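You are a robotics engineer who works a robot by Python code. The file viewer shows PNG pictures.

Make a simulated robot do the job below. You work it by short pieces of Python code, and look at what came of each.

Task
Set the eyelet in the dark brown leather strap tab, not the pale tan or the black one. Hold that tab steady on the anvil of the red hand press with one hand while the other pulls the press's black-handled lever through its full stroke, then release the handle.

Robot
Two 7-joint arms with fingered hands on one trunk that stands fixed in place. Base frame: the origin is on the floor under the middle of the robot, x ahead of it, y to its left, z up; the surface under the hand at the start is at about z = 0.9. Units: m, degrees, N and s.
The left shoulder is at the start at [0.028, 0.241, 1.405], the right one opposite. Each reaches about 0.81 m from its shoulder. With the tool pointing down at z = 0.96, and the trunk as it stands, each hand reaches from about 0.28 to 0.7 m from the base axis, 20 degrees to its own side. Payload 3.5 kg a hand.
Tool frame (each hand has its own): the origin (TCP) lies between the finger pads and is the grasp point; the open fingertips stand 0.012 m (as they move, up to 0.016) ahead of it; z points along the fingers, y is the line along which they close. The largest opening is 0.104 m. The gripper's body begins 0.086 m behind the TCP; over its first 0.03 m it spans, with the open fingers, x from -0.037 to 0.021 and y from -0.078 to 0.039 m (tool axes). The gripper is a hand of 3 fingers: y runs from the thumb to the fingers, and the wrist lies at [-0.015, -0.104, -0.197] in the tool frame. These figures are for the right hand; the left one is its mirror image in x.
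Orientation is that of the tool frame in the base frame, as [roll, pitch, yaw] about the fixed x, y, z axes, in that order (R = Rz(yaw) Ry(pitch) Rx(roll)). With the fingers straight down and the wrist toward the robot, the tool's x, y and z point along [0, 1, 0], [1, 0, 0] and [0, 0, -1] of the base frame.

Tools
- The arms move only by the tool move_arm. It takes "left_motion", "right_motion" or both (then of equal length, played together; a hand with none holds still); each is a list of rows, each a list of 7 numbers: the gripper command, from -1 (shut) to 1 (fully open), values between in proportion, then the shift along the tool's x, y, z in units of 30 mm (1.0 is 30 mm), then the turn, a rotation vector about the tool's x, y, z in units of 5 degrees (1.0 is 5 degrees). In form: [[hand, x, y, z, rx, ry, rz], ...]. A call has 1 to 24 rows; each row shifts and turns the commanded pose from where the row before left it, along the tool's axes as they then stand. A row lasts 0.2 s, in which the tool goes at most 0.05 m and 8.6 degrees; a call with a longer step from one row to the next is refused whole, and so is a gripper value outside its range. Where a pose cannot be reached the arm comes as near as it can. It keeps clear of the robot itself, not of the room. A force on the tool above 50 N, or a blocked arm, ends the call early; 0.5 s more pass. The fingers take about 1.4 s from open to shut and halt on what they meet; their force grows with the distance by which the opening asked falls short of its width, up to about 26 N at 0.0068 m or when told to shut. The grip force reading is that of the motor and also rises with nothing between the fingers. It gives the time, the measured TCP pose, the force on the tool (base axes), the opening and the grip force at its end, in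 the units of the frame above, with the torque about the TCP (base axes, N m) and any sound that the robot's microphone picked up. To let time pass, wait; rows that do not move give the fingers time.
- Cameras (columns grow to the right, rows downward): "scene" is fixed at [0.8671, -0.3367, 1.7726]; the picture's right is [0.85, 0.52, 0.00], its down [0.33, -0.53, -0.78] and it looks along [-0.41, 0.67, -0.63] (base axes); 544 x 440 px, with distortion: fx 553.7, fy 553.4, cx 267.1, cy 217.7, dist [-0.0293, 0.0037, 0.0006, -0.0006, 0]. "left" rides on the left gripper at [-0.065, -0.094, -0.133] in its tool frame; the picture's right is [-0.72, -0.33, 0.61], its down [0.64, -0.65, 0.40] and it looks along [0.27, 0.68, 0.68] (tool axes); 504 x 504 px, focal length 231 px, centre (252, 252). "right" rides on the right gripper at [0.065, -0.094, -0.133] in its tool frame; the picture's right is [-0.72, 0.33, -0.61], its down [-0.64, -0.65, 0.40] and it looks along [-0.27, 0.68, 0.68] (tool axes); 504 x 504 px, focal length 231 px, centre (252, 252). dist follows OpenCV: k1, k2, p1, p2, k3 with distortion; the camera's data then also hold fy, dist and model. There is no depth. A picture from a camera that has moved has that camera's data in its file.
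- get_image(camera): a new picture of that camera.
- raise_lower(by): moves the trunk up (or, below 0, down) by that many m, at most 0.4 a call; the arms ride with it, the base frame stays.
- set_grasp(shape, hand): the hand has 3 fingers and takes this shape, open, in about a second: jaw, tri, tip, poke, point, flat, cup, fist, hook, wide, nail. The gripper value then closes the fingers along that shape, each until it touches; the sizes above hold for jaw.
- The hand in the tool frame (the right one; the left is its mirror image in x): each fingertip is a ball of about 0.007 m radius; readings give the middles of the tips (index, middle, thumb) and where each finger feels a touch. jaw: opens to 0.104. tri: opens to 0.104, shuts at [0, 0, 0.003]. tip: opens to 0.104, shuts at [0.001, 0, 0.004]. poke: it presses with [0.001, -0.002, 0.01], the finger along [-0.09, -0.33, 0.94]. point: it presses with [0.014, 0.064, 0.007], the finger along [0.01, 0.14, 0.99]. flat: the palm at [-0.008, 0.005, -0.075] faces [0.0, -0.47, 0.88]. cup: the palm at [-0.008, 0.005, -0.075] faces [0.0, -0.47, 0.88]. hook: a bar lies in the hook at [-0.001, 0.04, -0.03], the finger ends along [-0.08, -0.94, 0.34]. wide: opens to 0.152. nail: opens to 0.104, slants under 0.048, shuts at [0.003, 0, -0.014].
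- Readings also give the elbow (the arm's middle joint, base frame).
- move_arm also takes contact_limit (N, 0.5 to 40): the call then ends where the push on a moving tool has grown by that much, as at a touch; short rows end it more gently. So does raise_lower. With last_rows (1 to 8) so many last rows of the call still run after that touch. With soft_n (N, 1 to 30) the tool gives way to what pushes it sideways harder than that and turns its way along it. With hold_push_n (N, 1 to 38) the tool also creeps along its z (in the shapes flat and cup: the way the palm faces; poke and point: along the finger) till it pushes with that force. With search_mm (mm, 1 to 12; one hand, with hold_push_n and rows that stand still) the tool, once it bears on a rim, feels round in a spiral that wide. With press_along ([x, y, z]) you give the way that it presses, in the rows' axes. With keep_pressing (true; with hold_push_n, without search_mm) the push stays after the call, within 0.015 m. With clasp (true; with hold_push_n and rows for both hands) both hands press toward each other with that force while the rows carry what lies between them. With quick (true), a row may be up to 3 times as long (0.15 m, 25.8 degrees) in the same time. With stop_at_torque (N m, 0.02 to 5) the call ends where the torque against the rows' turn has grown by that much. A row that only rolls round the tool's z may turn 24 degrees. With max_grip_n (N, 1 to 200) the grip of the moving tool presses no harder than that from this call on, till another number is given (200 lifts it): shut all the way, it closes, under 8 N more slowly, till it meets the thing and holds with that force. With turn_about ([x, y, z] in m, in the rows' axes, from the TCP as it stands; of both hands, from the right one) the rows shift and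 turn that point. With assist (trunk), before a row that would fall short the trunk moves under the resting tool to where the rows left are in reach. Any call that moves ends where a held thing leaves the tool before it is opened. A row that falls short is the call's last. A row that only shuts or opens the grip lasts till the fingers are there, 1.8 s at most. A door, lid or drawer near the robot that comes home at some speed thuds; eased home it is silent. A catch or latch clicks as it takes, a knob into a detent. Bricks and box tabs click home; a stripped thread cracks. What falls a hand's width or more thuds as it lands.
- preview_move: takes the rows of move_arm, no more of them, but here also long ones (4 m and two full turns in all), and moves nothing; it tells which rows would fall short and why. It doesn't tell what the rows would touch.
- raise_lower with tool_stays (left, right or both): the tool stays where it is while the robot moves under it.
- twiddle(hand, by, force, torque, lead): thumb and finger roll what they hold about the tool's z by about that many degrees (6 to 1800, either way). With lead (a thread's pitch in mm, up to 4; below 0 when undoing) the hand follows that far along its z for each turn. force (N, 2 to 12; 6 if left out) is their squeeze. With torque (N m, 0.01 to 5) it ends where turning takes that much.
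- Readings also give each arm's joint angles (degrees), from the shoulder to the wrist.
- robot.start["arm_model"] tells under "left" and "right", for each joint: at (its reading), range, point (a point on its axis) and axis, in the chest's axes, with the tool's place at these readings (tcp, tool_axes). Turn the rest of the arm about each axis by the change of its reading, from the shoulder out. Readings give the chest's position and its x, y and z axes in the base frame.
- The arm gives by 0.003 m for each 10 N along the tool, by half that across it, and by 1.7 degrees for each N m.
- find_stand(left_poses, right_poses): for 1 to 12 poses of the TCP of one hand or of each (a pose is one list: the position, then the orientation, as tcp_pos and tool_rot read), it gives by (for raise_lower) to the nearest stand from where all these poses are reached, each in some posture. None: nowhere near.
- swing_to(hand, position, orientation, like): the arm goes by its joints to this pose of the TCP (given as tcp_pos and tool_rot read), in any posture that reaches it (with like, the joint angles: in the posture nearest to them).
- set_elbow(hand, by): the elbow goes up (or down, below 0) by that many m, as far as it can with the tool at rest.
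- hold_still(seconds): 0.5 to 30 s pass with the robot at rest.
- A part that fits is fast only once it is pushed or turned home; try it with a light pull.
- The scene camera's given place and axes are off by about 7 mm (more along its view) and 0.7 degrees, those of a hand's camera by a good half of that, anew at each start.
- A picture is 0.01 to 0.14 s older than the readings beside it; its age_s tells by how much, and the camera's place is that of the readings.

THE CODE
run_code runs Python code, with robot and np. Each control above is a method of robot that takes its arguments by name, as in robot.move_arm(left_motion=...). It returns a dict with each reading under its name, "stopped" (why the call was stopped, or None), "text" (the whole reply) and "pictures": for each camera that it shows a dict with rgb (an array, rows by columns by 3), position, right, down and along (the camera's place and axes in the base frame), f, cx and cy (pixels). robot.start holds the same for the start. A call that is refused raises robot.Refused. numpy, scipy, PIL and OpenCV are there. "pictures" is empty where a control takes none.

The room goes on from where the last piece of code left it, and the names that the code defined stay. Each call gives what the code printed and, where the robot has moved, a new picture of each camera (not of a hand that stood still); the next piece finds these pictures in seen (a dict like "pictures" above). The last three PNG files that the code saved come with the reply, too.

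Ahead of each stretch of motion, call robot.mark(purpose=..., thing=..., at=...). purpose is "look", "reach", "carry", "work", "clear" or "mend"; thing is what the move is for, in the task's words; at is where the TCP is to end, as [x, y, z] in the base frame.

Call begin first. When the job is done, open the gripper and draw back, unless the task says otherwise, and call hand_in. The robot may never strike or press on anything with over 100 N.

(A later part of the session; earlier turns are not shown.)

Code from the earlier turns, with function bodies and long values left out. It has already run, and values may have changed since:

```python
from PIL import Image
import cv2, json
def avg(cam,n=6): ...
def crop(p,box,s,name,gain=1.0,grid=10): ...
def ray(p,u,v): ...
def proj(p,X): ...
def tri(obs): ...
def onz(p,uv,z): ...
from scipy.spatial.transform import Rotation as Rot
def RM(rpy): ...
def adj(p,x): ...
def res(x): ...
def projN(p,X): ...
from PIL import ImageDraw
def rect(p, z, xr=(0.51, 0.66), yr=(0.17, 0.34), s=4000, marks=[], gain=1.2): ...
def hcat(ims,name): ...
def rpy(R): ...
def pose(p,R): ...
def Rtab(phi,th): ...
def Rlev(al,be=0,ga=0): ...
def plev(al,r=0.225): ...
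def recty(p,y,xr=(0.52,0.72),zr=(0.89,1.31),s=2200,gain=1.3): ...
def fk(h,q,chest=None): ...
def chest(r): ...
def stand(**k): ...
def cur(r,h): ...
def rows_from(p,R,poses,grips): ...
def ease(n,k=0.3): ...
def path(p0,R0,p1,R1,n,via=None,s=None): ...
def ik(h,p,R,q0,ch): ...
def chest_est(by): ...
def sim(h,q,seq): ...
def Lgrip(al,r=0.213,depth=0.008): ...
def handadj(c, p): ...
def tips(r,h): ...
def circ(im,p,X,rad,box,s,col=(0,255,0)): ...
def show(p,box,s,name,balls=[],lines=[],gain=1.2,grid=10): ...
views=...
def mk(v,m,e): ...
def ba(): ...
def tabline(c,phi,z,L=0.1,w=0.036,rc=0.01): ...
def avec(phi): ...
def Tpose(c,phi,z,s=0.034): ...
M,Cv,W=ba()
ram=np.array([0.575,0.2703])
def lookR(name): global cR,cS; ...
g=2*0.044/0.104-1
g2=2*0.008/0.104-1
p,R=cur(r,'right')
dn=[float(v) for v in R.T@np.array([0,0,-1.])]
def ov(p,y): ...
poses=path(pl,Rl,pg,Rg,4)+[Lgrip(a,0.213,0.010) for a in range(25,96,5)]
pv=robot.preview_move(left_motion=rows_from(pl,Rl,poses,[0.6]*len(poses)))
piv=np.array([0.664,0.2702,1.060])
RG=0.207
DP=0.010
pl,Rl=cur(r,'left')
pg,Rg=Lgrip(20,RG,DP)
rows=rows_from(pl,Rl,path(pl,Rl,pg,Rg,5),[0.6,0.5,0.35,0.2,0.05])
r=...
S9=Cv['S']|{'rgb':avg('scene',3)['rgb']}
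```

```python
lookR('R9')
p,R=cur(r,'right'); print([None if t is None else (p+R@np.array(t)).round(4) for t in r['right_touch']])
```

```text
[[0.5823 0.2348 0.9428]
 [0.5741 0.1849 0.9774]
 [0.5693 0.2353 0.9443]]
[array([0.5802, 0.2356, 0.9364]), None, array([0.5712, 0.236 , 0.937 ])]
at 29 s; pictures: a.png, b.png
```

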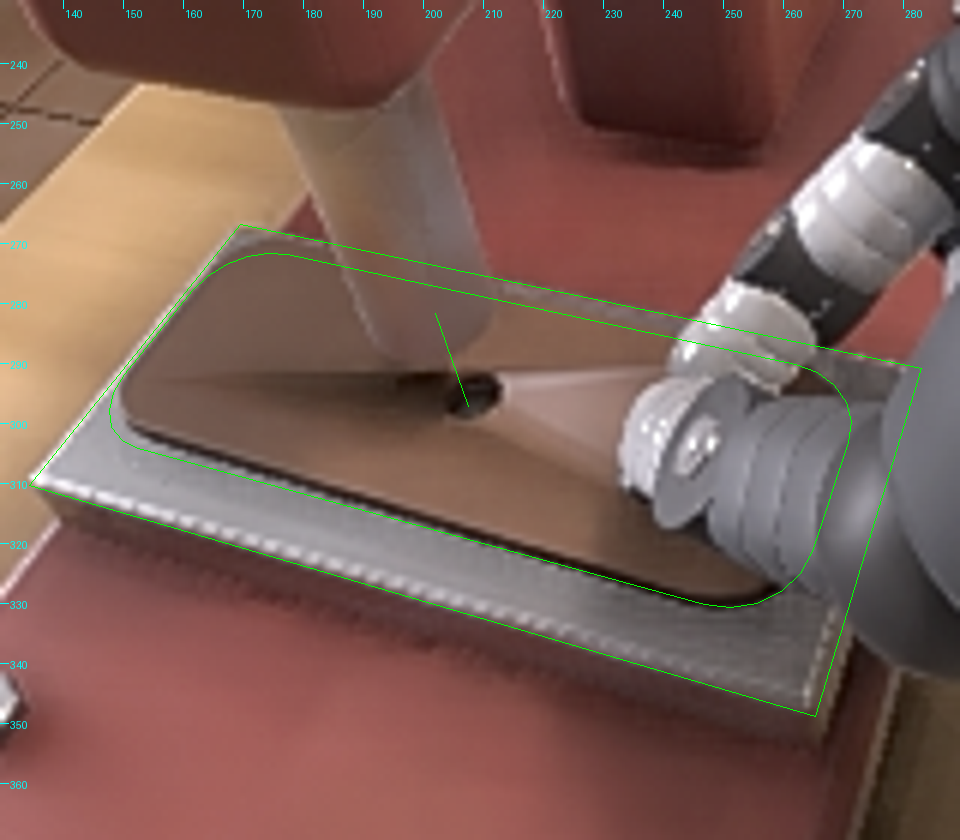

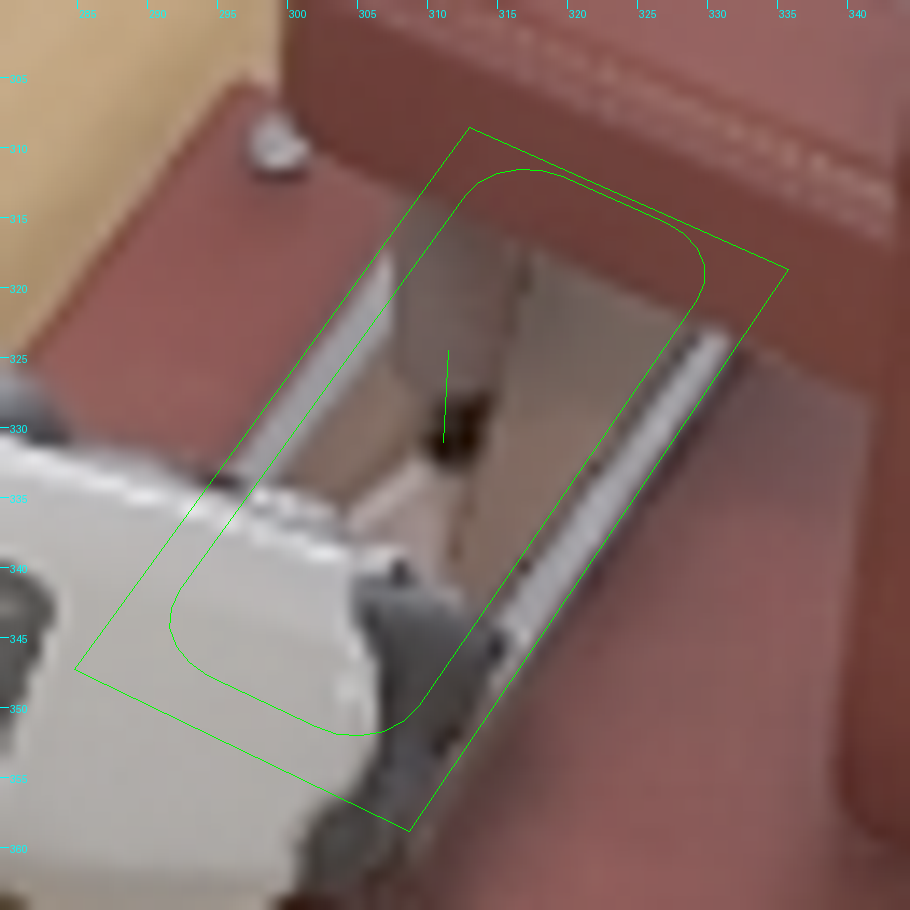

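```python
pL0,RL0=pg.copy(),Rg.copy()
def arc(al):
    Q=Rot.from_euler('y',-(al-20),degrees=True).as_matrix(); return piv+Q@(pL0-piv),Q@RL0
print(arc(60)[0],Lgrip(60,RG,DP)[0])
def pull(a0,als,**k):
    p,R=arc(a0); return robot.move_arm(left_motion=rows_from(p,R,[arc(a) for a in als],[-1]*len(als)),**k)
def rep(r):
    p,R=cur(r,'left'); h=p-DP*R[:,2]-piv; al=np.degrees(np.arctan2(-h[0],h[2])); F=np.array(r['left_wrist_force'])
    print('stopped',r['stopped'],'| angle %.1f radius %.4f y %.4f'%(al,np.hypot(h[0],h[2]),h[1]),'| F tang %.1f rad %.1f side %.1f'%(F@Rlev(al)[:,1],-F@Rlev(al)[:,0],F[1])); return al
robot.mark(purpose='work',thing="pull the press's black-handled lever through its full stroke",at=[float(v) for v in arc(80)[0]])
r=pull(20,20+32*ease(9)); rep(r); print(r['text'])
lookR('R10')
```

```text
[0.48906287 0.26153975 1.161     ] [0.48906287 0.26153975 1.161     ]
stopped None | angle 52.0 radius 0.2057 y -0.0082 | F tang 1.4 rad -0.5 side -13.7
t: 31.6
left_tcp_pos: [0.5057, 0.2533, 1.1834]
left_tool_rot: [111.9, 32.6, 36.0]
left_wrist_force: [1.2, -13.7, 0.8]
left_moment: [0.12, -0.08, 0.03]
left_width: 0.0102
left_grip_force: 26.2
left_shape: jaw
left_fingertips: [[-0.0092, 0.0032, 0.0015], [0.0094, 0.0103, 0.0039], [-0.0006, -0.0101, 0.0012]]
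left_touch: [[-0.0099, 0.0107, -0.0164], [0.0111, 0.0095, -0.0001], [0.0007, -0.0117, -0.0114]]
left_joint angles: [58.8, 66.0, 11.0, 119.7, 106.2, -41.5, 29.7]
left_elbow: [0.2378, 0.5148, 0.9268]
right_tcp_pos: [0.576, 0.2324, 0.9422]
right_tool_rot: [-179.9, -45.7, 89.9]
right_wrist_force: [0.2, 1.1, 6.8]
right_still pressing with: 8
right_moment: [0.01, 0.02, 0.02]
right_width: 0.0101
right_grip_force: 5.6
right_shape: tip
right_fingertips: [[0.0021, 0.007, 0.0016], [-0.0082, -0.0011, -0.0583], [0.0035, -0.006, 0.0009]]
right_touch: [[-0.0014, 0.0048, 0.0072], -, [-0.0001, -0.0031, 0.0071]]
right_joint angles: [121.1, -3.2, -89.2, 84.6, -124.2, 54.7, -61.3]
right_elbow: [0.4356, -0.1942, 1.0576]
left joints allow a turn about the tool's z of: [180.0, -180.0]
trunk travel left (down, up): [-0.1, 0.654]
chest position: [0.1221, -0.0004, 1.0055]
chest axes: [[0.9408, 0.0006, -0.3389], [0.0, 1.0, 0.0018], [0.3389, -0.0017, 0.9408]]
[[0.583  0.235  0.9426]
 [0.5749 0.1849 0.9771]
 [0.57   0.2355 0.9441]]
at 32 s; pictures: scene, left, a.png, b.png
```

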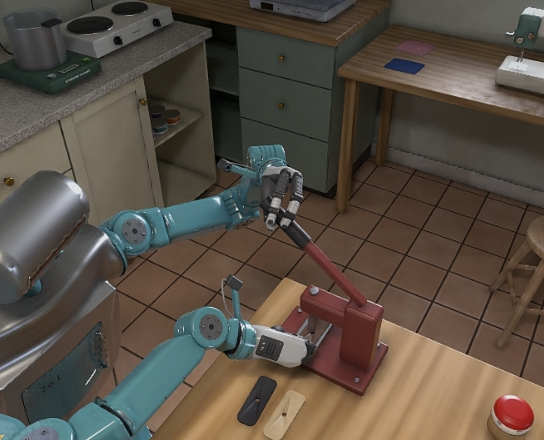

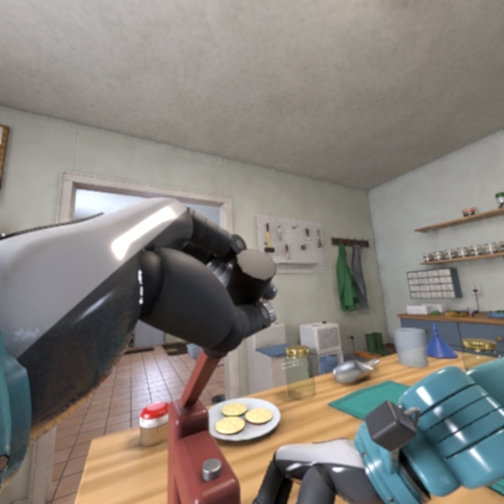

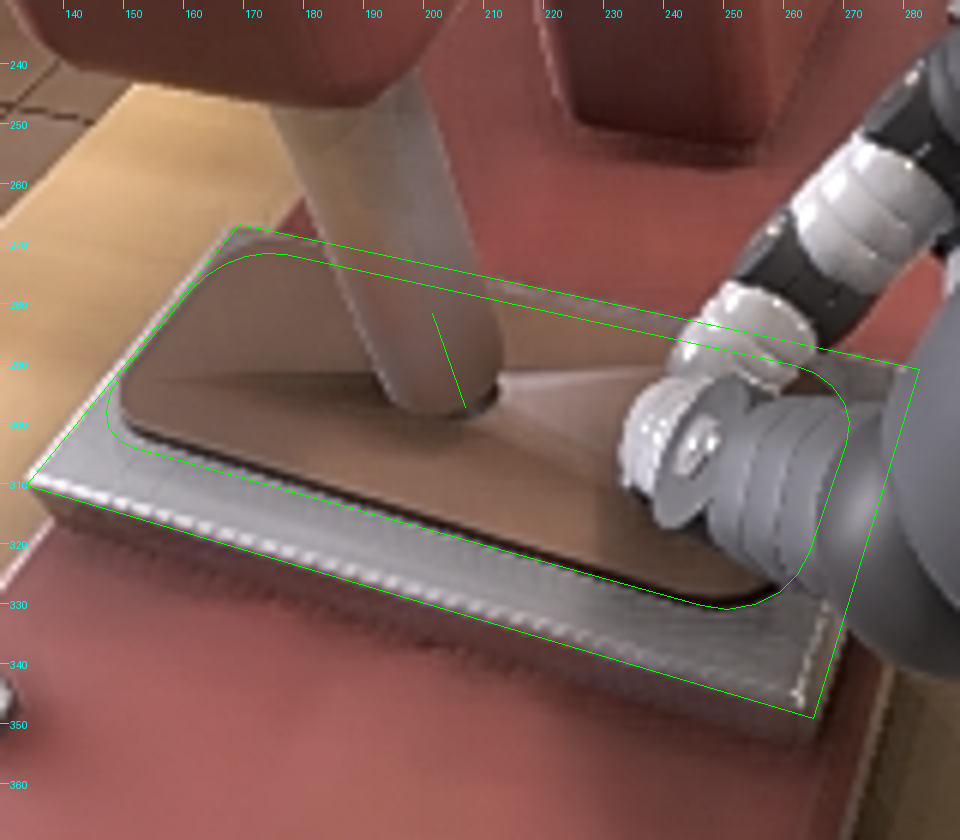

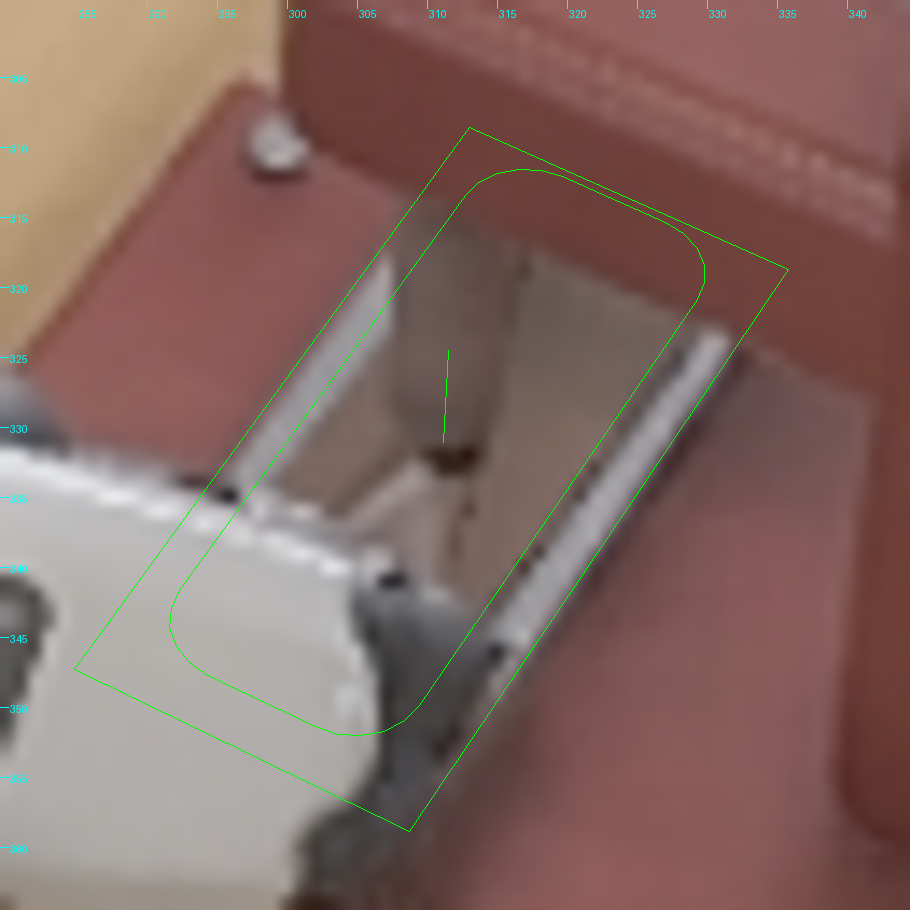

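```python
pa,Ra=arc(52)
als=52+18*ease(5); poses=[]
for i,a in enumerate(als):
    p,R=arc(a); poses.append((p+np.array([0,-0.004,0])*(i+1)/len(als),R))
r=robot.move_arm(left_motion=rows_from(pa,Ra,poses,[-1]*5)); rep(r)
F=np.array(r['left_wrist_force']); print(F,r['left_elbow'],r['right_wrist_force'],r['left_fingertips'])
if r['stopped'] is None and F@Rlev(70)[:,1]<12:
    r=pull(70,np.arange(72,91,2),contact_limit=22); rep(r)
print(r['text'])
lookR('R11')
```

```text
stopped None | angle 70.4 radius 0.2064 y -0.0128 | F tang 1.5 rad -3.3 side -13.7
[  3.6 -13.7   0.3] [0.2344, 0.456, 0.8084] [-1.4, -2.4, 8.1] [[-0.0059, 0.0027, 0.002], [0.0087, 0.0075, 0.0009], [0.0006, -0.0062, 0.0001]]
stopped stopped in row 6 (left hand): the force on the tool changed by as much as was asked; the commanded pose now lies on the row's line, as far along as the tool got | angle 77.6 radius 0.2060 y -0.0137 | F tang 9.8 rad -3.3 side -6.3
t: 35.3
left_tcp_pos: [0.4677, 0.2478, 1.1031]
left_tool_rot: [96.2, 9.5, 30.3]
left_wrist_force: [5.3, -6.3, 8.9]
left_moment: [0.14, 0.22, -0.14]
left_width: 0.0063
left_grip_force: 25.7
left_shape: jaw
left_fingertips: [[-0.0063, 0.0076, 0.0039], [0.0096, 0.0074, 0.0034], [0.0001, -0.0018, -0.0012]]
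left_touch: [[-0.0086, 0.0157, -0.0239], [0.0119, 0.0097, -0.0035], [-0.0002, -0.0042, -0.0122]]
left_joint angles: [37.2, 31.8, 31.5, 131.0, 112.0, -48.0, -13.2]
left_elbow: [0.2374, 0.4142, 0.772]
right_tcp_pos: [0.5769, 0.2314, 0.9423]
right_tool_rot: [179.9, -45.6, 89.9]
right_wrist_force: [0.0, -2.6, 8.6]
right_still pressing with: 8
right_moment: [0.03, -0.03, 0.01]
right_width: 0.0103
right_grip_force: 6.0
right_shape: tip
right_fingertips: [[0.0022, 0.0059, 0.0011], [-0.0082, -0.0011, -0.0583], [0.0025, -0.0049, 0.0009]]
right_touch: [[-0.002, 0.0051, 0.0067], -, [-0.0012, -0.0042, 0.0071]]
right_joint angles: [121.1, -3.1, -89.2, 84.7, -124.3, 54.8, -61.2]
right_elbow: [0.4356, -0.1942, 1.0576]
left joints allow a turn about the tool's z of: [180.0, -30.0]
trunk travel left (down, up): [-0.101, 0.653]
chest position: [0.1219, 0.0, 1.0054]
chest axes: [[0.9408, 0.0005, -0.3389], [0.0, 1.0, 0.0014], [0.3389, -0.0013, 0.9408]]
stopped in row 6 (left hand): the force on the tool changed by as much as was asked; the commanded pose now lies on the row's line, as far along as the tool got
[[0.5828 0.2337 0.9431]
 [0.5756 0.184  0.9772]
 [0.572  0.2338 0.9435]]
at 35 s; pictures: scene, left, a.png, b.png
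```

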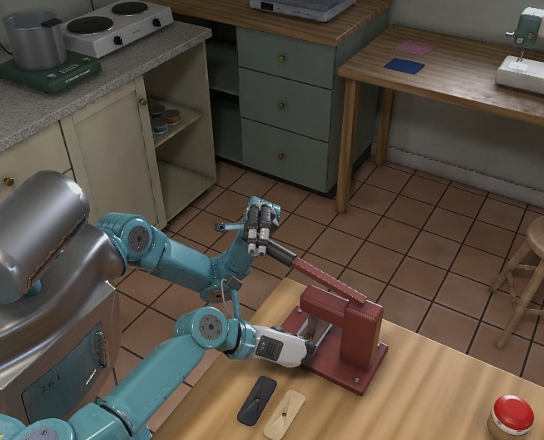

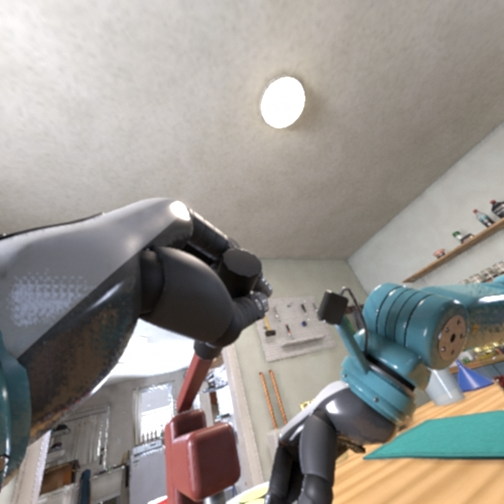

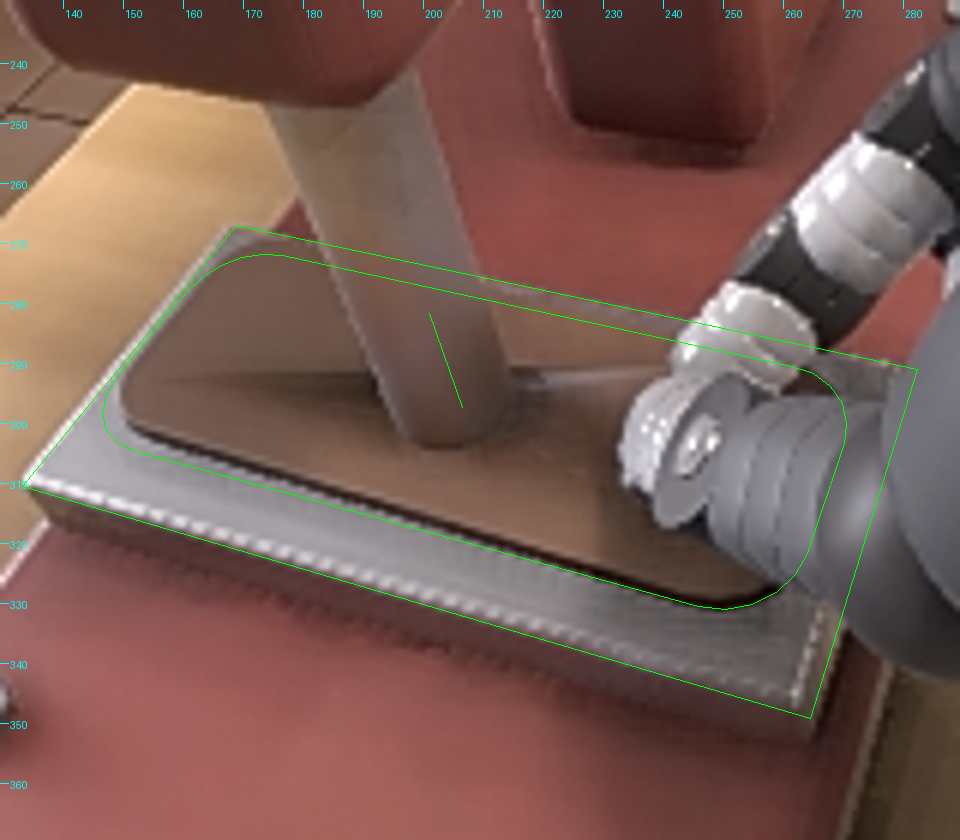

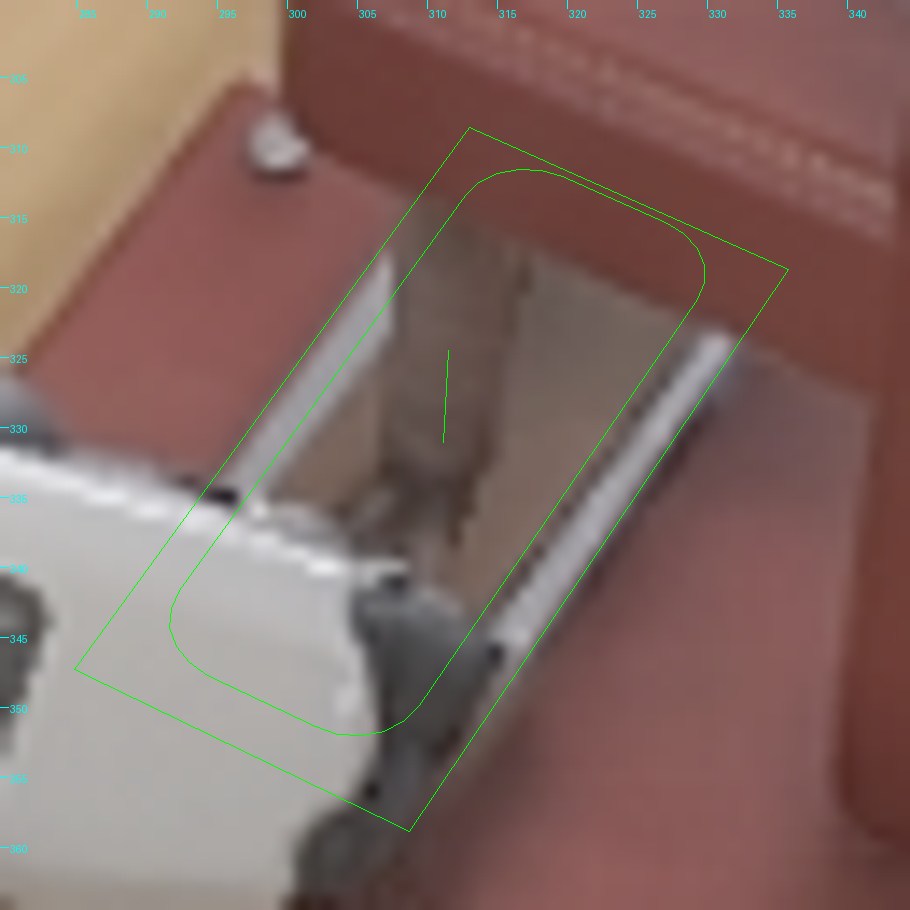

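```python
def levpic(name):
    ims=[]
    for c in [cS,cR]:
        xr=(0.42,0.70); zr=(1.0,1.16); s=3200
        im=recty(c,0.2702,xr=xr,zr=zr,s=s); d=ImageDraw.Draw(im)
        for a in [70,75,80,85]:
            e=plev(a,0.24); d.line([((piv[0]-xr[0])*s,(zr[1]-piv[2])*s),((e[0]-xr[0])*s,(zr[1]-e[2])*s)],fill=(0,255,0))
        ims.append(im)
    hcat(ims,name)
levpic('d.png')
def ring(z,rad=0.008): 
    t=np.linspace(0,2*np.pi,30); return np.stack([ram[0]+rad*np.cos(t),ram[1]+rad*np.sin(t),np.full(30,z)],1)
ims=[]
for v in ['R9','R10','R11']:
    c=mk(v,M['right'],np.zeros(6)); show(c,(180,265,235,315),10,'t.png',lines=[ring(0.9336),ring(0.9526)],gain=1.5); ims.append(Image.open('t.png').copy())
hcat(ims,'e.png')
crop(views['R11'][1],(0,0,504,504),2,'f.png',grid=0)
import os; os.remove('t.png')
```

```text
at 35 s; pictures: d.png, e.png, f.png
```

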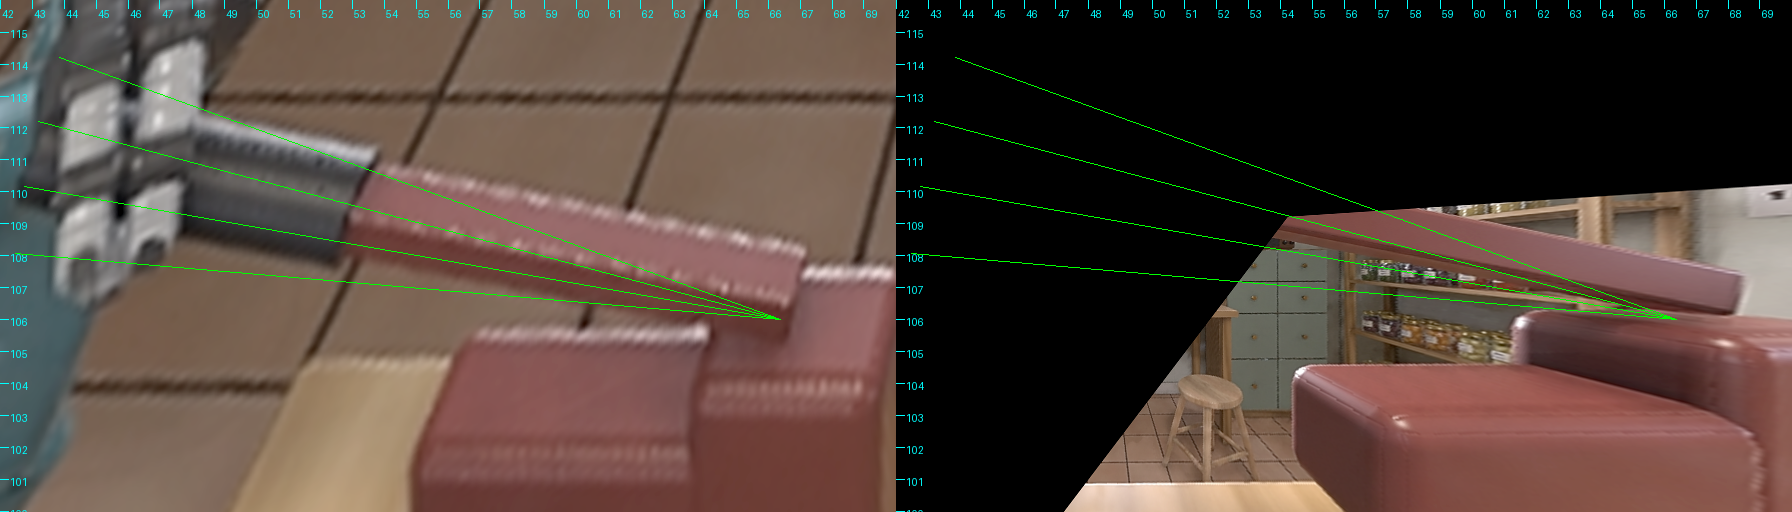

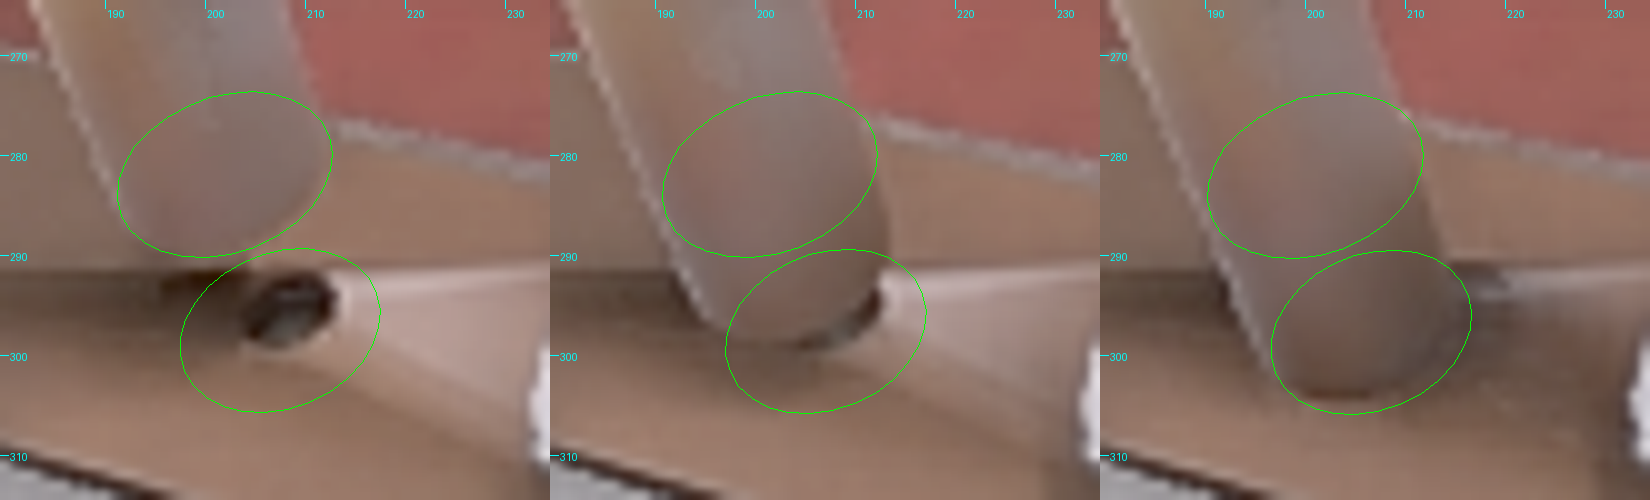

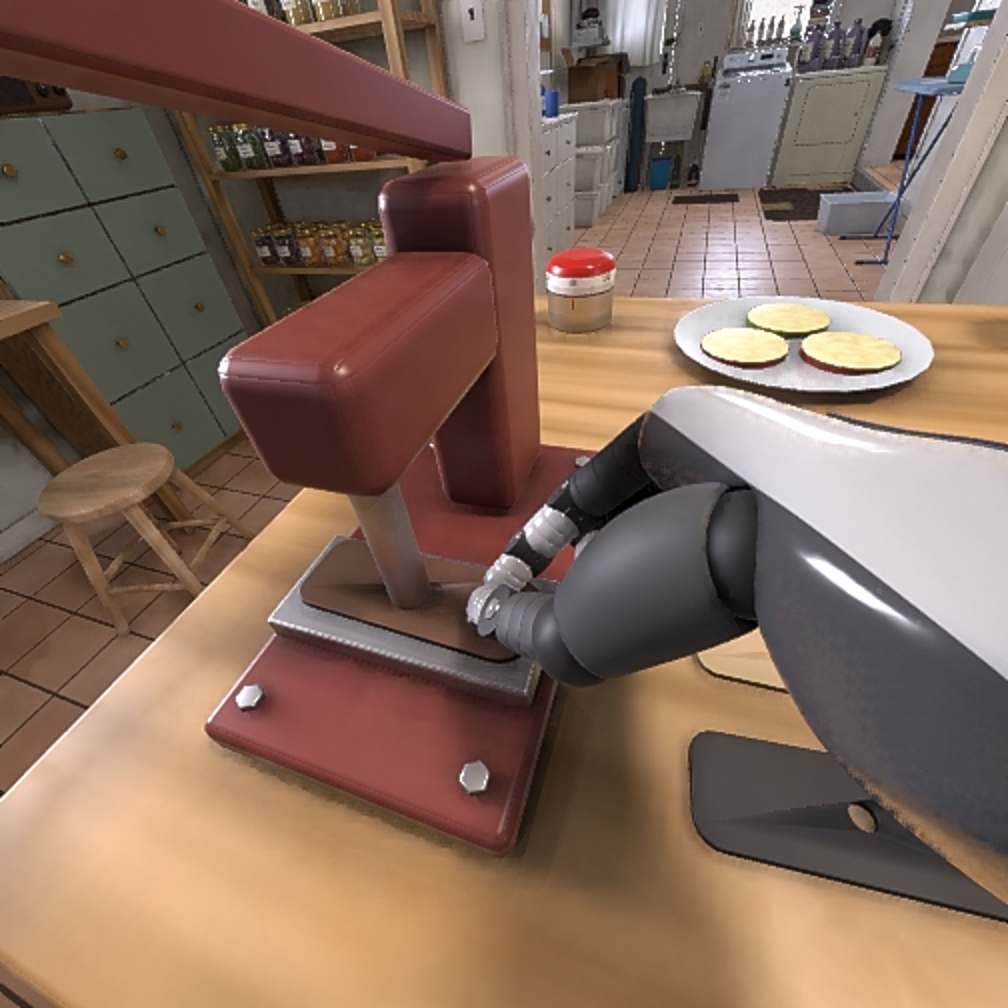

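```python
piv=np.array([0.665,0.2702,1.068])
p,R=cur(r,'left'); tan=-Rlev(79)[:,1]; pa=[float(v) for v in R.T@tan]; print(pa)
robot.mark(purpose='work',thing="pull the press's black-handled lever through its full stroke",at=[float(v) for v in p+0.006*tan])
r=robot.move_arm(left_motion=[[-1,0,0,0,0,0,0]]*7,hold_push_n=30,press_along=pa); rep(r); print(r['text'])
lookR('R12'); levpic('d.png')
```

```text
[-0.000469061257480286, -0.9999303572231932, 0.011792399460435941]
stopped None | angle 80.8 radius 0.2064 y -0.0126 | F tang 27.9 rad -7.4 side -8.9
t: 36.8
left_tcp_pos: [0.4661, 0.2489, 1.0998]
left_tool_rot: [96.5, 9.5, 30.3]
left_wrist_force: [11.8, -8.9, 26.4]
left_mean force: [10.54, -8.48, 22.32]
left_moment: [0.5, 0.51, -0.22]
left_width: 0.0062
left_grip_force: 26.0
left_shape: jaw
left_fingertips: [[-0.0069, 0.0087, 0.0041], [0.011, 0.007, 0.0022], [-0.0004, 0.0002, -0.0018]]
left_touch: [[-0.0085, 0.0194, -0.025], [0.0114, 0.0125, -0.0049], [0.0016, -0.0019, -0.0124]]
left_joint angles: [36.6, 31.5, 31.9, 131.1, 112.5, -48.5, -13.7]
left_elbow: [0.235, 0.4121, 0.7694]
right_tcp_pos: [0.5768, 0.2313, 0.9423]
right_tool_rot: [179.9, -45.6, 89.9]
right_wrist_force: [0.5, 0.2, 9.1]
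right_mean force: [0.13, 0.3, 8.64]
right_still pressing with: 8
right_moment: [0.09, -0.01, 0.0]
right_width: 0.0103
right_grip_force: 5.8
right_shape: tip
right_fingertips: [[0.0017, 0.0075, 0.002], [-0.0082, -0.0011, -0.0583], [0.0025, -0.0049, 0.0009]]
right_touch: [[-0.002, 0.0057, 0.0072], -, [-0.0012, -0.0036, 0.0076]]
right_joint angles: [121.0, -3.2, -89.2, 84.6, -124.4, 54.7, -61.2]
right_elbow: [0.4356, -0.1942, 1.0576]
left joints allow a turn about the tool's z of: [180.0, -30.0]
trunk travel left (down, up): [-0.101, 0.653]
chest position: [0.1217, -0.0007, 1.0056]
chest axes: [[0.941, 0.0007, -0.3385], [0.0, 1.0, 0.0022], [0.3385, -0.002, 0.941]]
[[0.5843 0.2339 0.9421]
 [0.5755 0.1839 0.9772]
 [0.5719 0.2337 0.9435]]
at 37 s; pictures: scene, left, a.png, b.png, d.png
```

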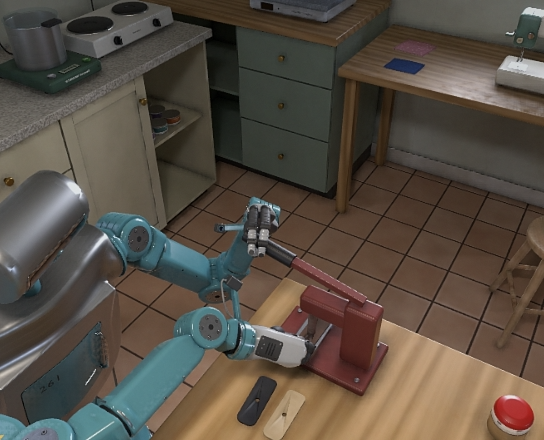

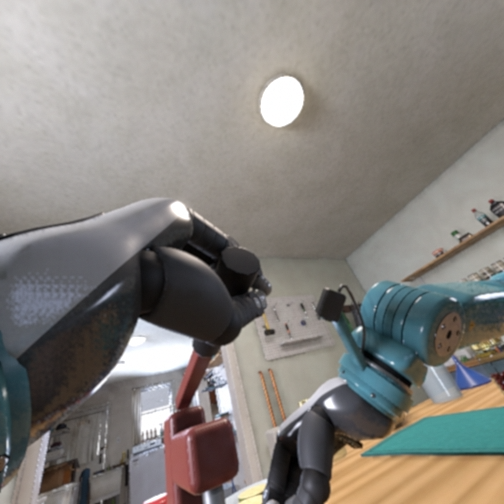

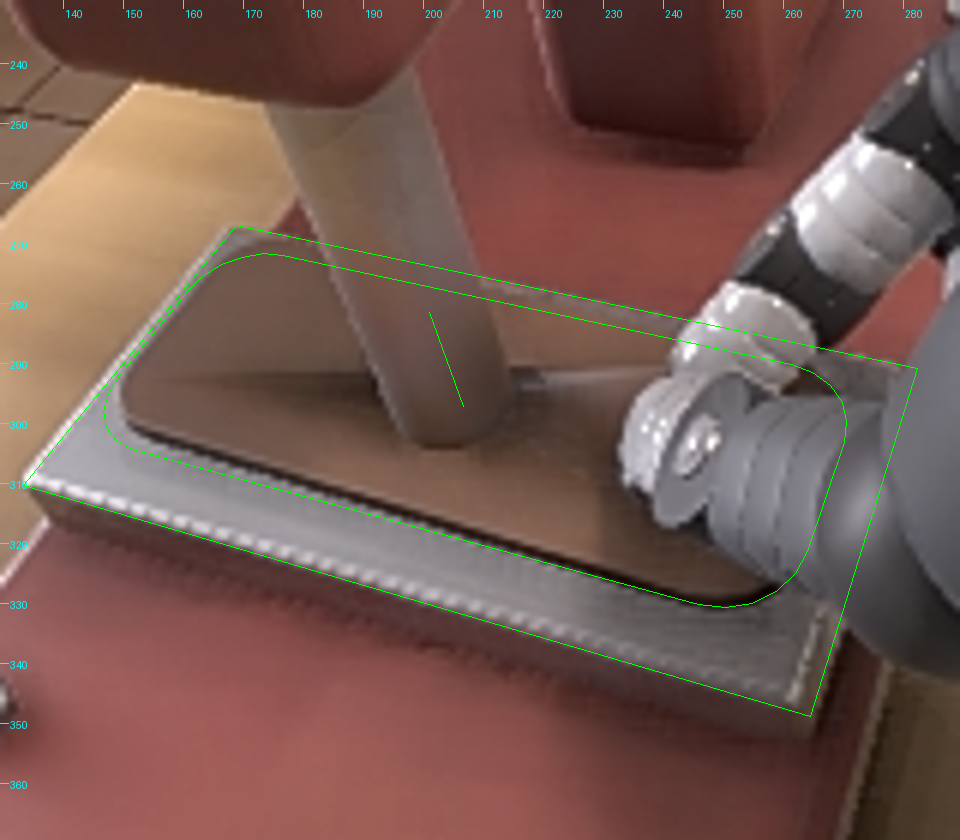

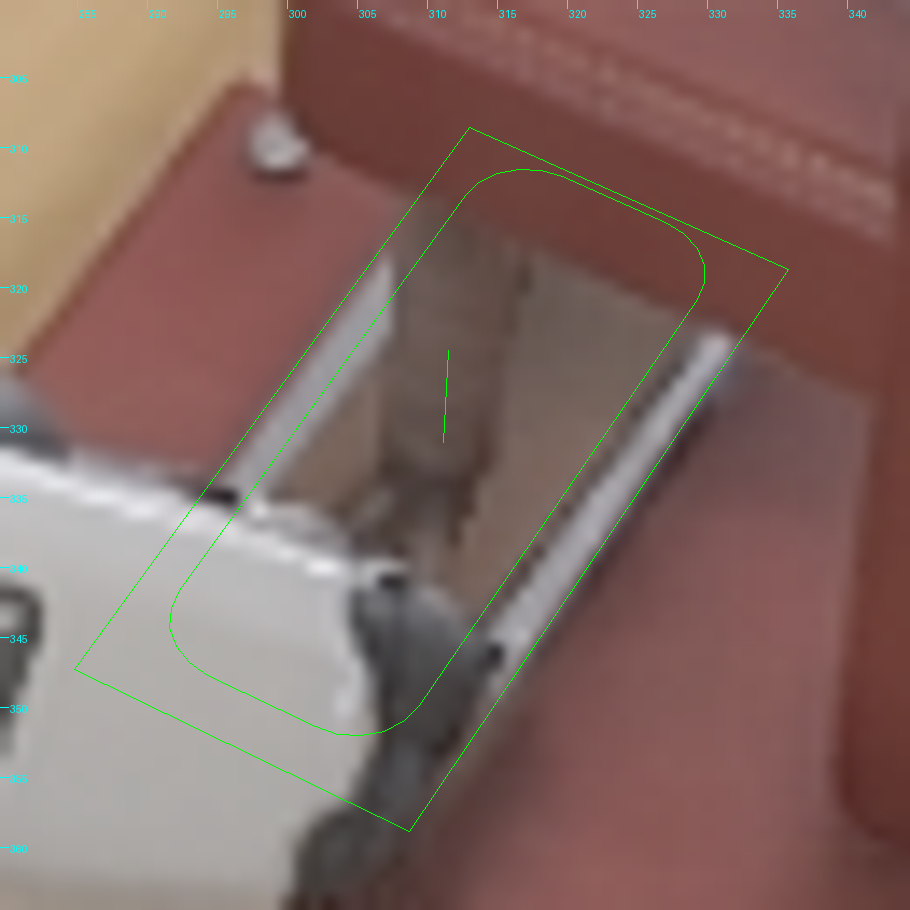

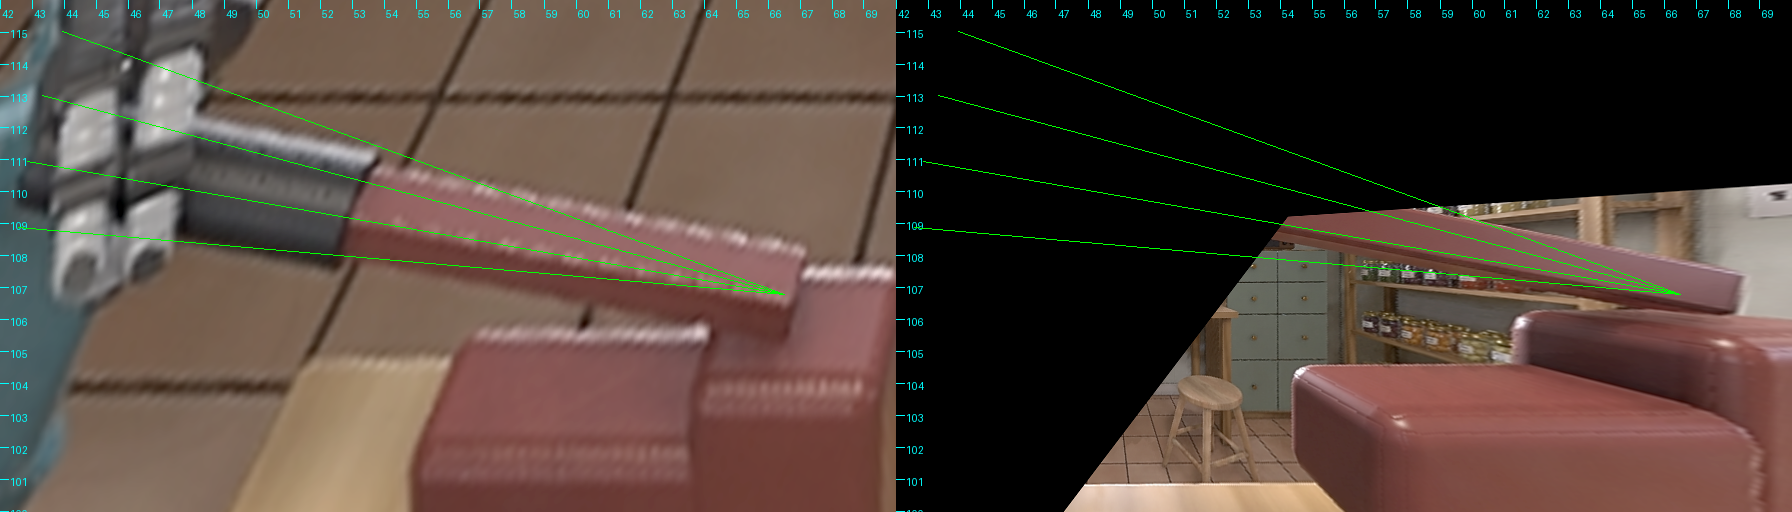

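```python
def shift(a,b,box):
    A_=cv2.cvtColor(a,cv2.COLOR_RGB2GRAY).astype(np.float32); B_=cv2.cvtColor(b,cv2.COLOR_RGB2GRAY).astype(np.float32)
    x0,y0,x1,y1=box; best=[]
    for dy in np.arange(-3,3.01,0.1):
        Bs=cv2.warpAffine(B_,np.float32([[1,0,0],[0,1,-dy]]),B_.shape[::-1],flags=cv2.INTER_CUBIC)
        best.append((np.mean((Bs-A_)[y0:y1,x0:x1]**2),dy))
    return round(min(best)[1],2)
a,b=views['R11'][1]['rgb'],views['R12'][1]['rgb']
print('lever lower edge',shift(a,b,(5,25,45,50)),'press arm',shift(a,b,(105,165,180,250)),'ram bottom',shift(a,b,(196,299,212,308)),'anvil',shift(a,b,(135,305,200,335)))
def levang(c,us):
    out=[]
    g=c['rgb'].astype(float); red=g[...,0]-g[...,1]
    for u in us:
        col=red[0:75,u]; v=np.where(col>14)[0]; 
        # lower edge of the bar
        k=v[0]
        while k+1<75 and col[k+1]>14: k+=1
        t=(col[k]-14)/(col[k]-col[k+1]); o,d=ray(c,u,k+t); X=o+d*((0.2702+0.007)-o[1])/d[1]; out.append(X[[0,2]])
    out=np.array(out); return out.round(4).tolist()
for v in ['R11','R12']: print(v,levang(mk(v,M['right'],np.zeros(6)),[5,20,40,60]))
ims=[]
for v in ['R11','R12']:
    crop(views[v][1],(0,0,260,110),4,'t.png',gain=1.3); ims.append(Image.open('t.png').copy())
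o=Image.new('RGB',(1040,880)); o.paste(ims[0],(0,0)); o.paste(ims[1],(0,440)); o.save('g.png'); os.remove('t.png')
```

```text
lever lower edge 2.3 press arm -0.1 ram bottom -0.1 anvil -0.1
R11 [[0.5429, 1.0861], [0.5464, 1.0854], [0.5516, 1.0845], [0.5574, 1.0834]]
R12 [[0.5425, 1.0856], [0.5461, 1.085], [0.5513, 1.084], [0.5571, 1.0829]]
at 37 s; pictures: g.png
```

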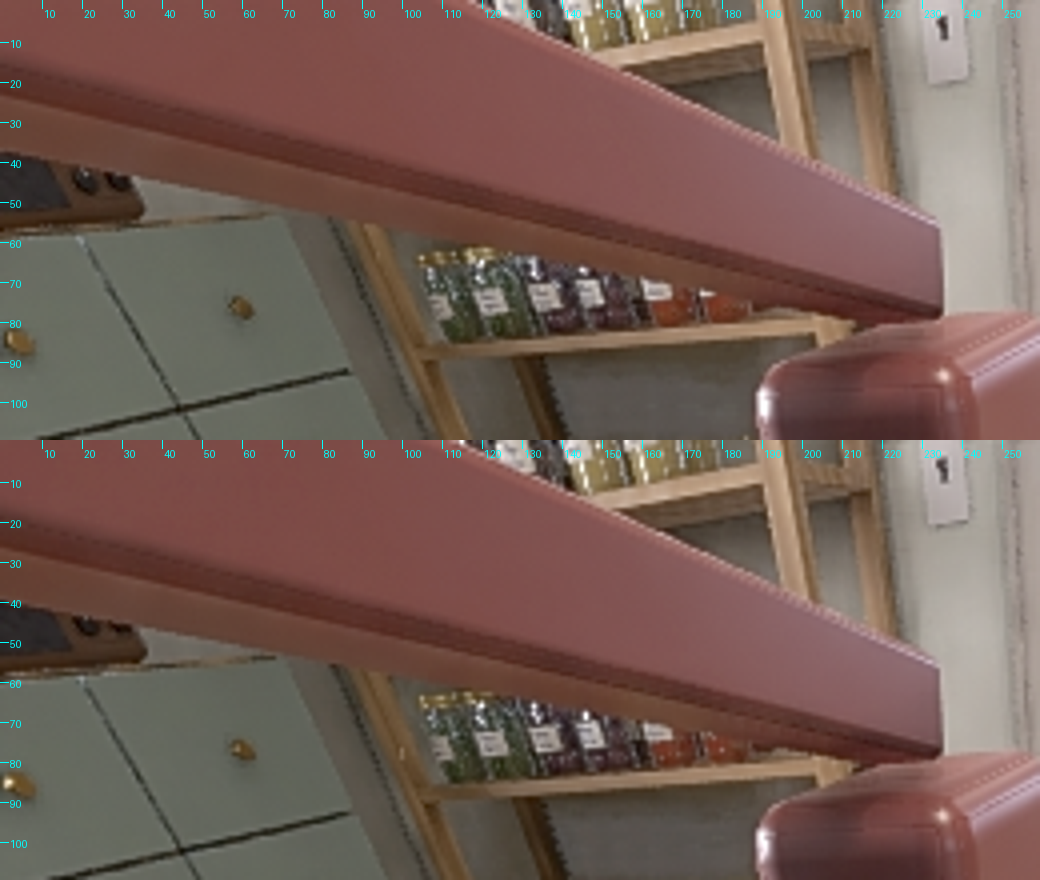

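```python
p,R=cur(r,'left'); F=np.array(r['left_wrist_force']); Ft=R.T@F
pc=p-R@(Ft*np.array([0.00015,0.00015,0.0003]))      # estimate of the commanded pose under load
pu=np.array([0.4686,pc[1]-0.002,1.105])
def back(d):
    Q=Rot.from_euler('y',d,degrees=True).as_matrix(); return piv+Q@(pu-piv),Q@R
n=13; ss=ease(n); poses=[]
for i,s in enumerate(ss):
    q,Q=back(58.3*s); poses.append((q+(pc-pu)*max(0,1-(i+1)/2),Q))
rows=rows_from(pc,R,poses,[-1]*n)
print(pc,poses[-1][0]); pv=robot.preview_move(left_motion=rows); print(pv['text'])
if 'every row is in reach' in pv['text']:
    robot.mark(purpose='work',thing="ease the press's black-handled lever back up",at=[float(v) for v in poses[-1][0]])
    r=robot.move_arm(left_motion=rows); rep(r); print(r['text'])
    lookR('R13'); crop(views['R13'][1],(180,270,240,320),16,'d.png',gain=1.5)
```

```text
[0.46356618 0.25160043 1.09601578] [0.59327738 0.24960043 1.25454175]
every row is in reach
left fingertips at the last pose, as now bent (base frame): [[0.602, 0.245, 1.259], [0.605, 0.256, 1.245], [0.594, 0.254, 1.253]]
stopped None | angle 22.3 radius 0.2045 y -0.0160 | F tang -9.5 rad 0.2 side -8.6
t: 39.8
left_tcp_pos: [0.5891, 0.2455, 1.2526]
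left_tool_rot: [142.8, 54.2, 57.2]
left_wrist_force: [-8.9, -8.6, -3.4]
left_moment: [-0.02, 0.01, 0.12]
left_width: 0.0061
left_grip_force: 25.8
left_shape: jaw
left_fingertips: [[-0.0039, 0.0053, 0.0031], [0.0111, 0.0042, 0.0016], [-0.0005, -0.0034, -0.0006]]
left_touch: [[-0.0043, 0.0154, -0.0241], [0.01, 0.0042, -0.0038], [0.0012, -0.0086, -0.0215]]
left_joint angles: [115.6, 49.5, -29.5, 81.2, 98.5, -74.9, 47.4]
left_elbow: [0.346, 0.4608, 1.045]
right_tcp_pos: [0.5755, 0.2323, 0.9437]
right_tool_rot: [180.0, -45.5, 89.9]
right_wrist_force: [0.5, 0.5, 8.4]
right_still pressing with: 8
right_moment: [0.05, 0.02, -0.01]
right_width: 0.0103
right_grip_force: 5.7
right_shape: tip
right_fingertips: [[0.0017, 0.0075, 0.002], [-0.0082, -0.0011, -0.0583], [0.0025, -0.0049, 0.0009]]
right_touch: [[-0.0022, 0.0052, 0.0067], -, [-0.0009, -0.003, 0.0052]]
right_joint angles: [121.0, -3.2, -89.2, 84.6, -124.4, 54.8, -61.2]
right_elbow: [0.4356, -0.1942, 1.0576]
left joints allow a turn about the tool's z of: [80.0, -80.0]
trunk travel left (down, up): [-0.1, 0.654]
chest position: [0.1213, -0.0016, 1.0063]
chest axes: [[0.9412, 0.0004, -0.338], [0.0, 1.0, 0.0013], [0.338, -0.0012, 0.9412]]
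[[0.583  0.2349 0.9435]
 [0.5743 0.185  0.9787]
 [0.5706 0.2347 0.9449]]
at 40 s; pictures: scene, left, a.png, b.png, d.png
```

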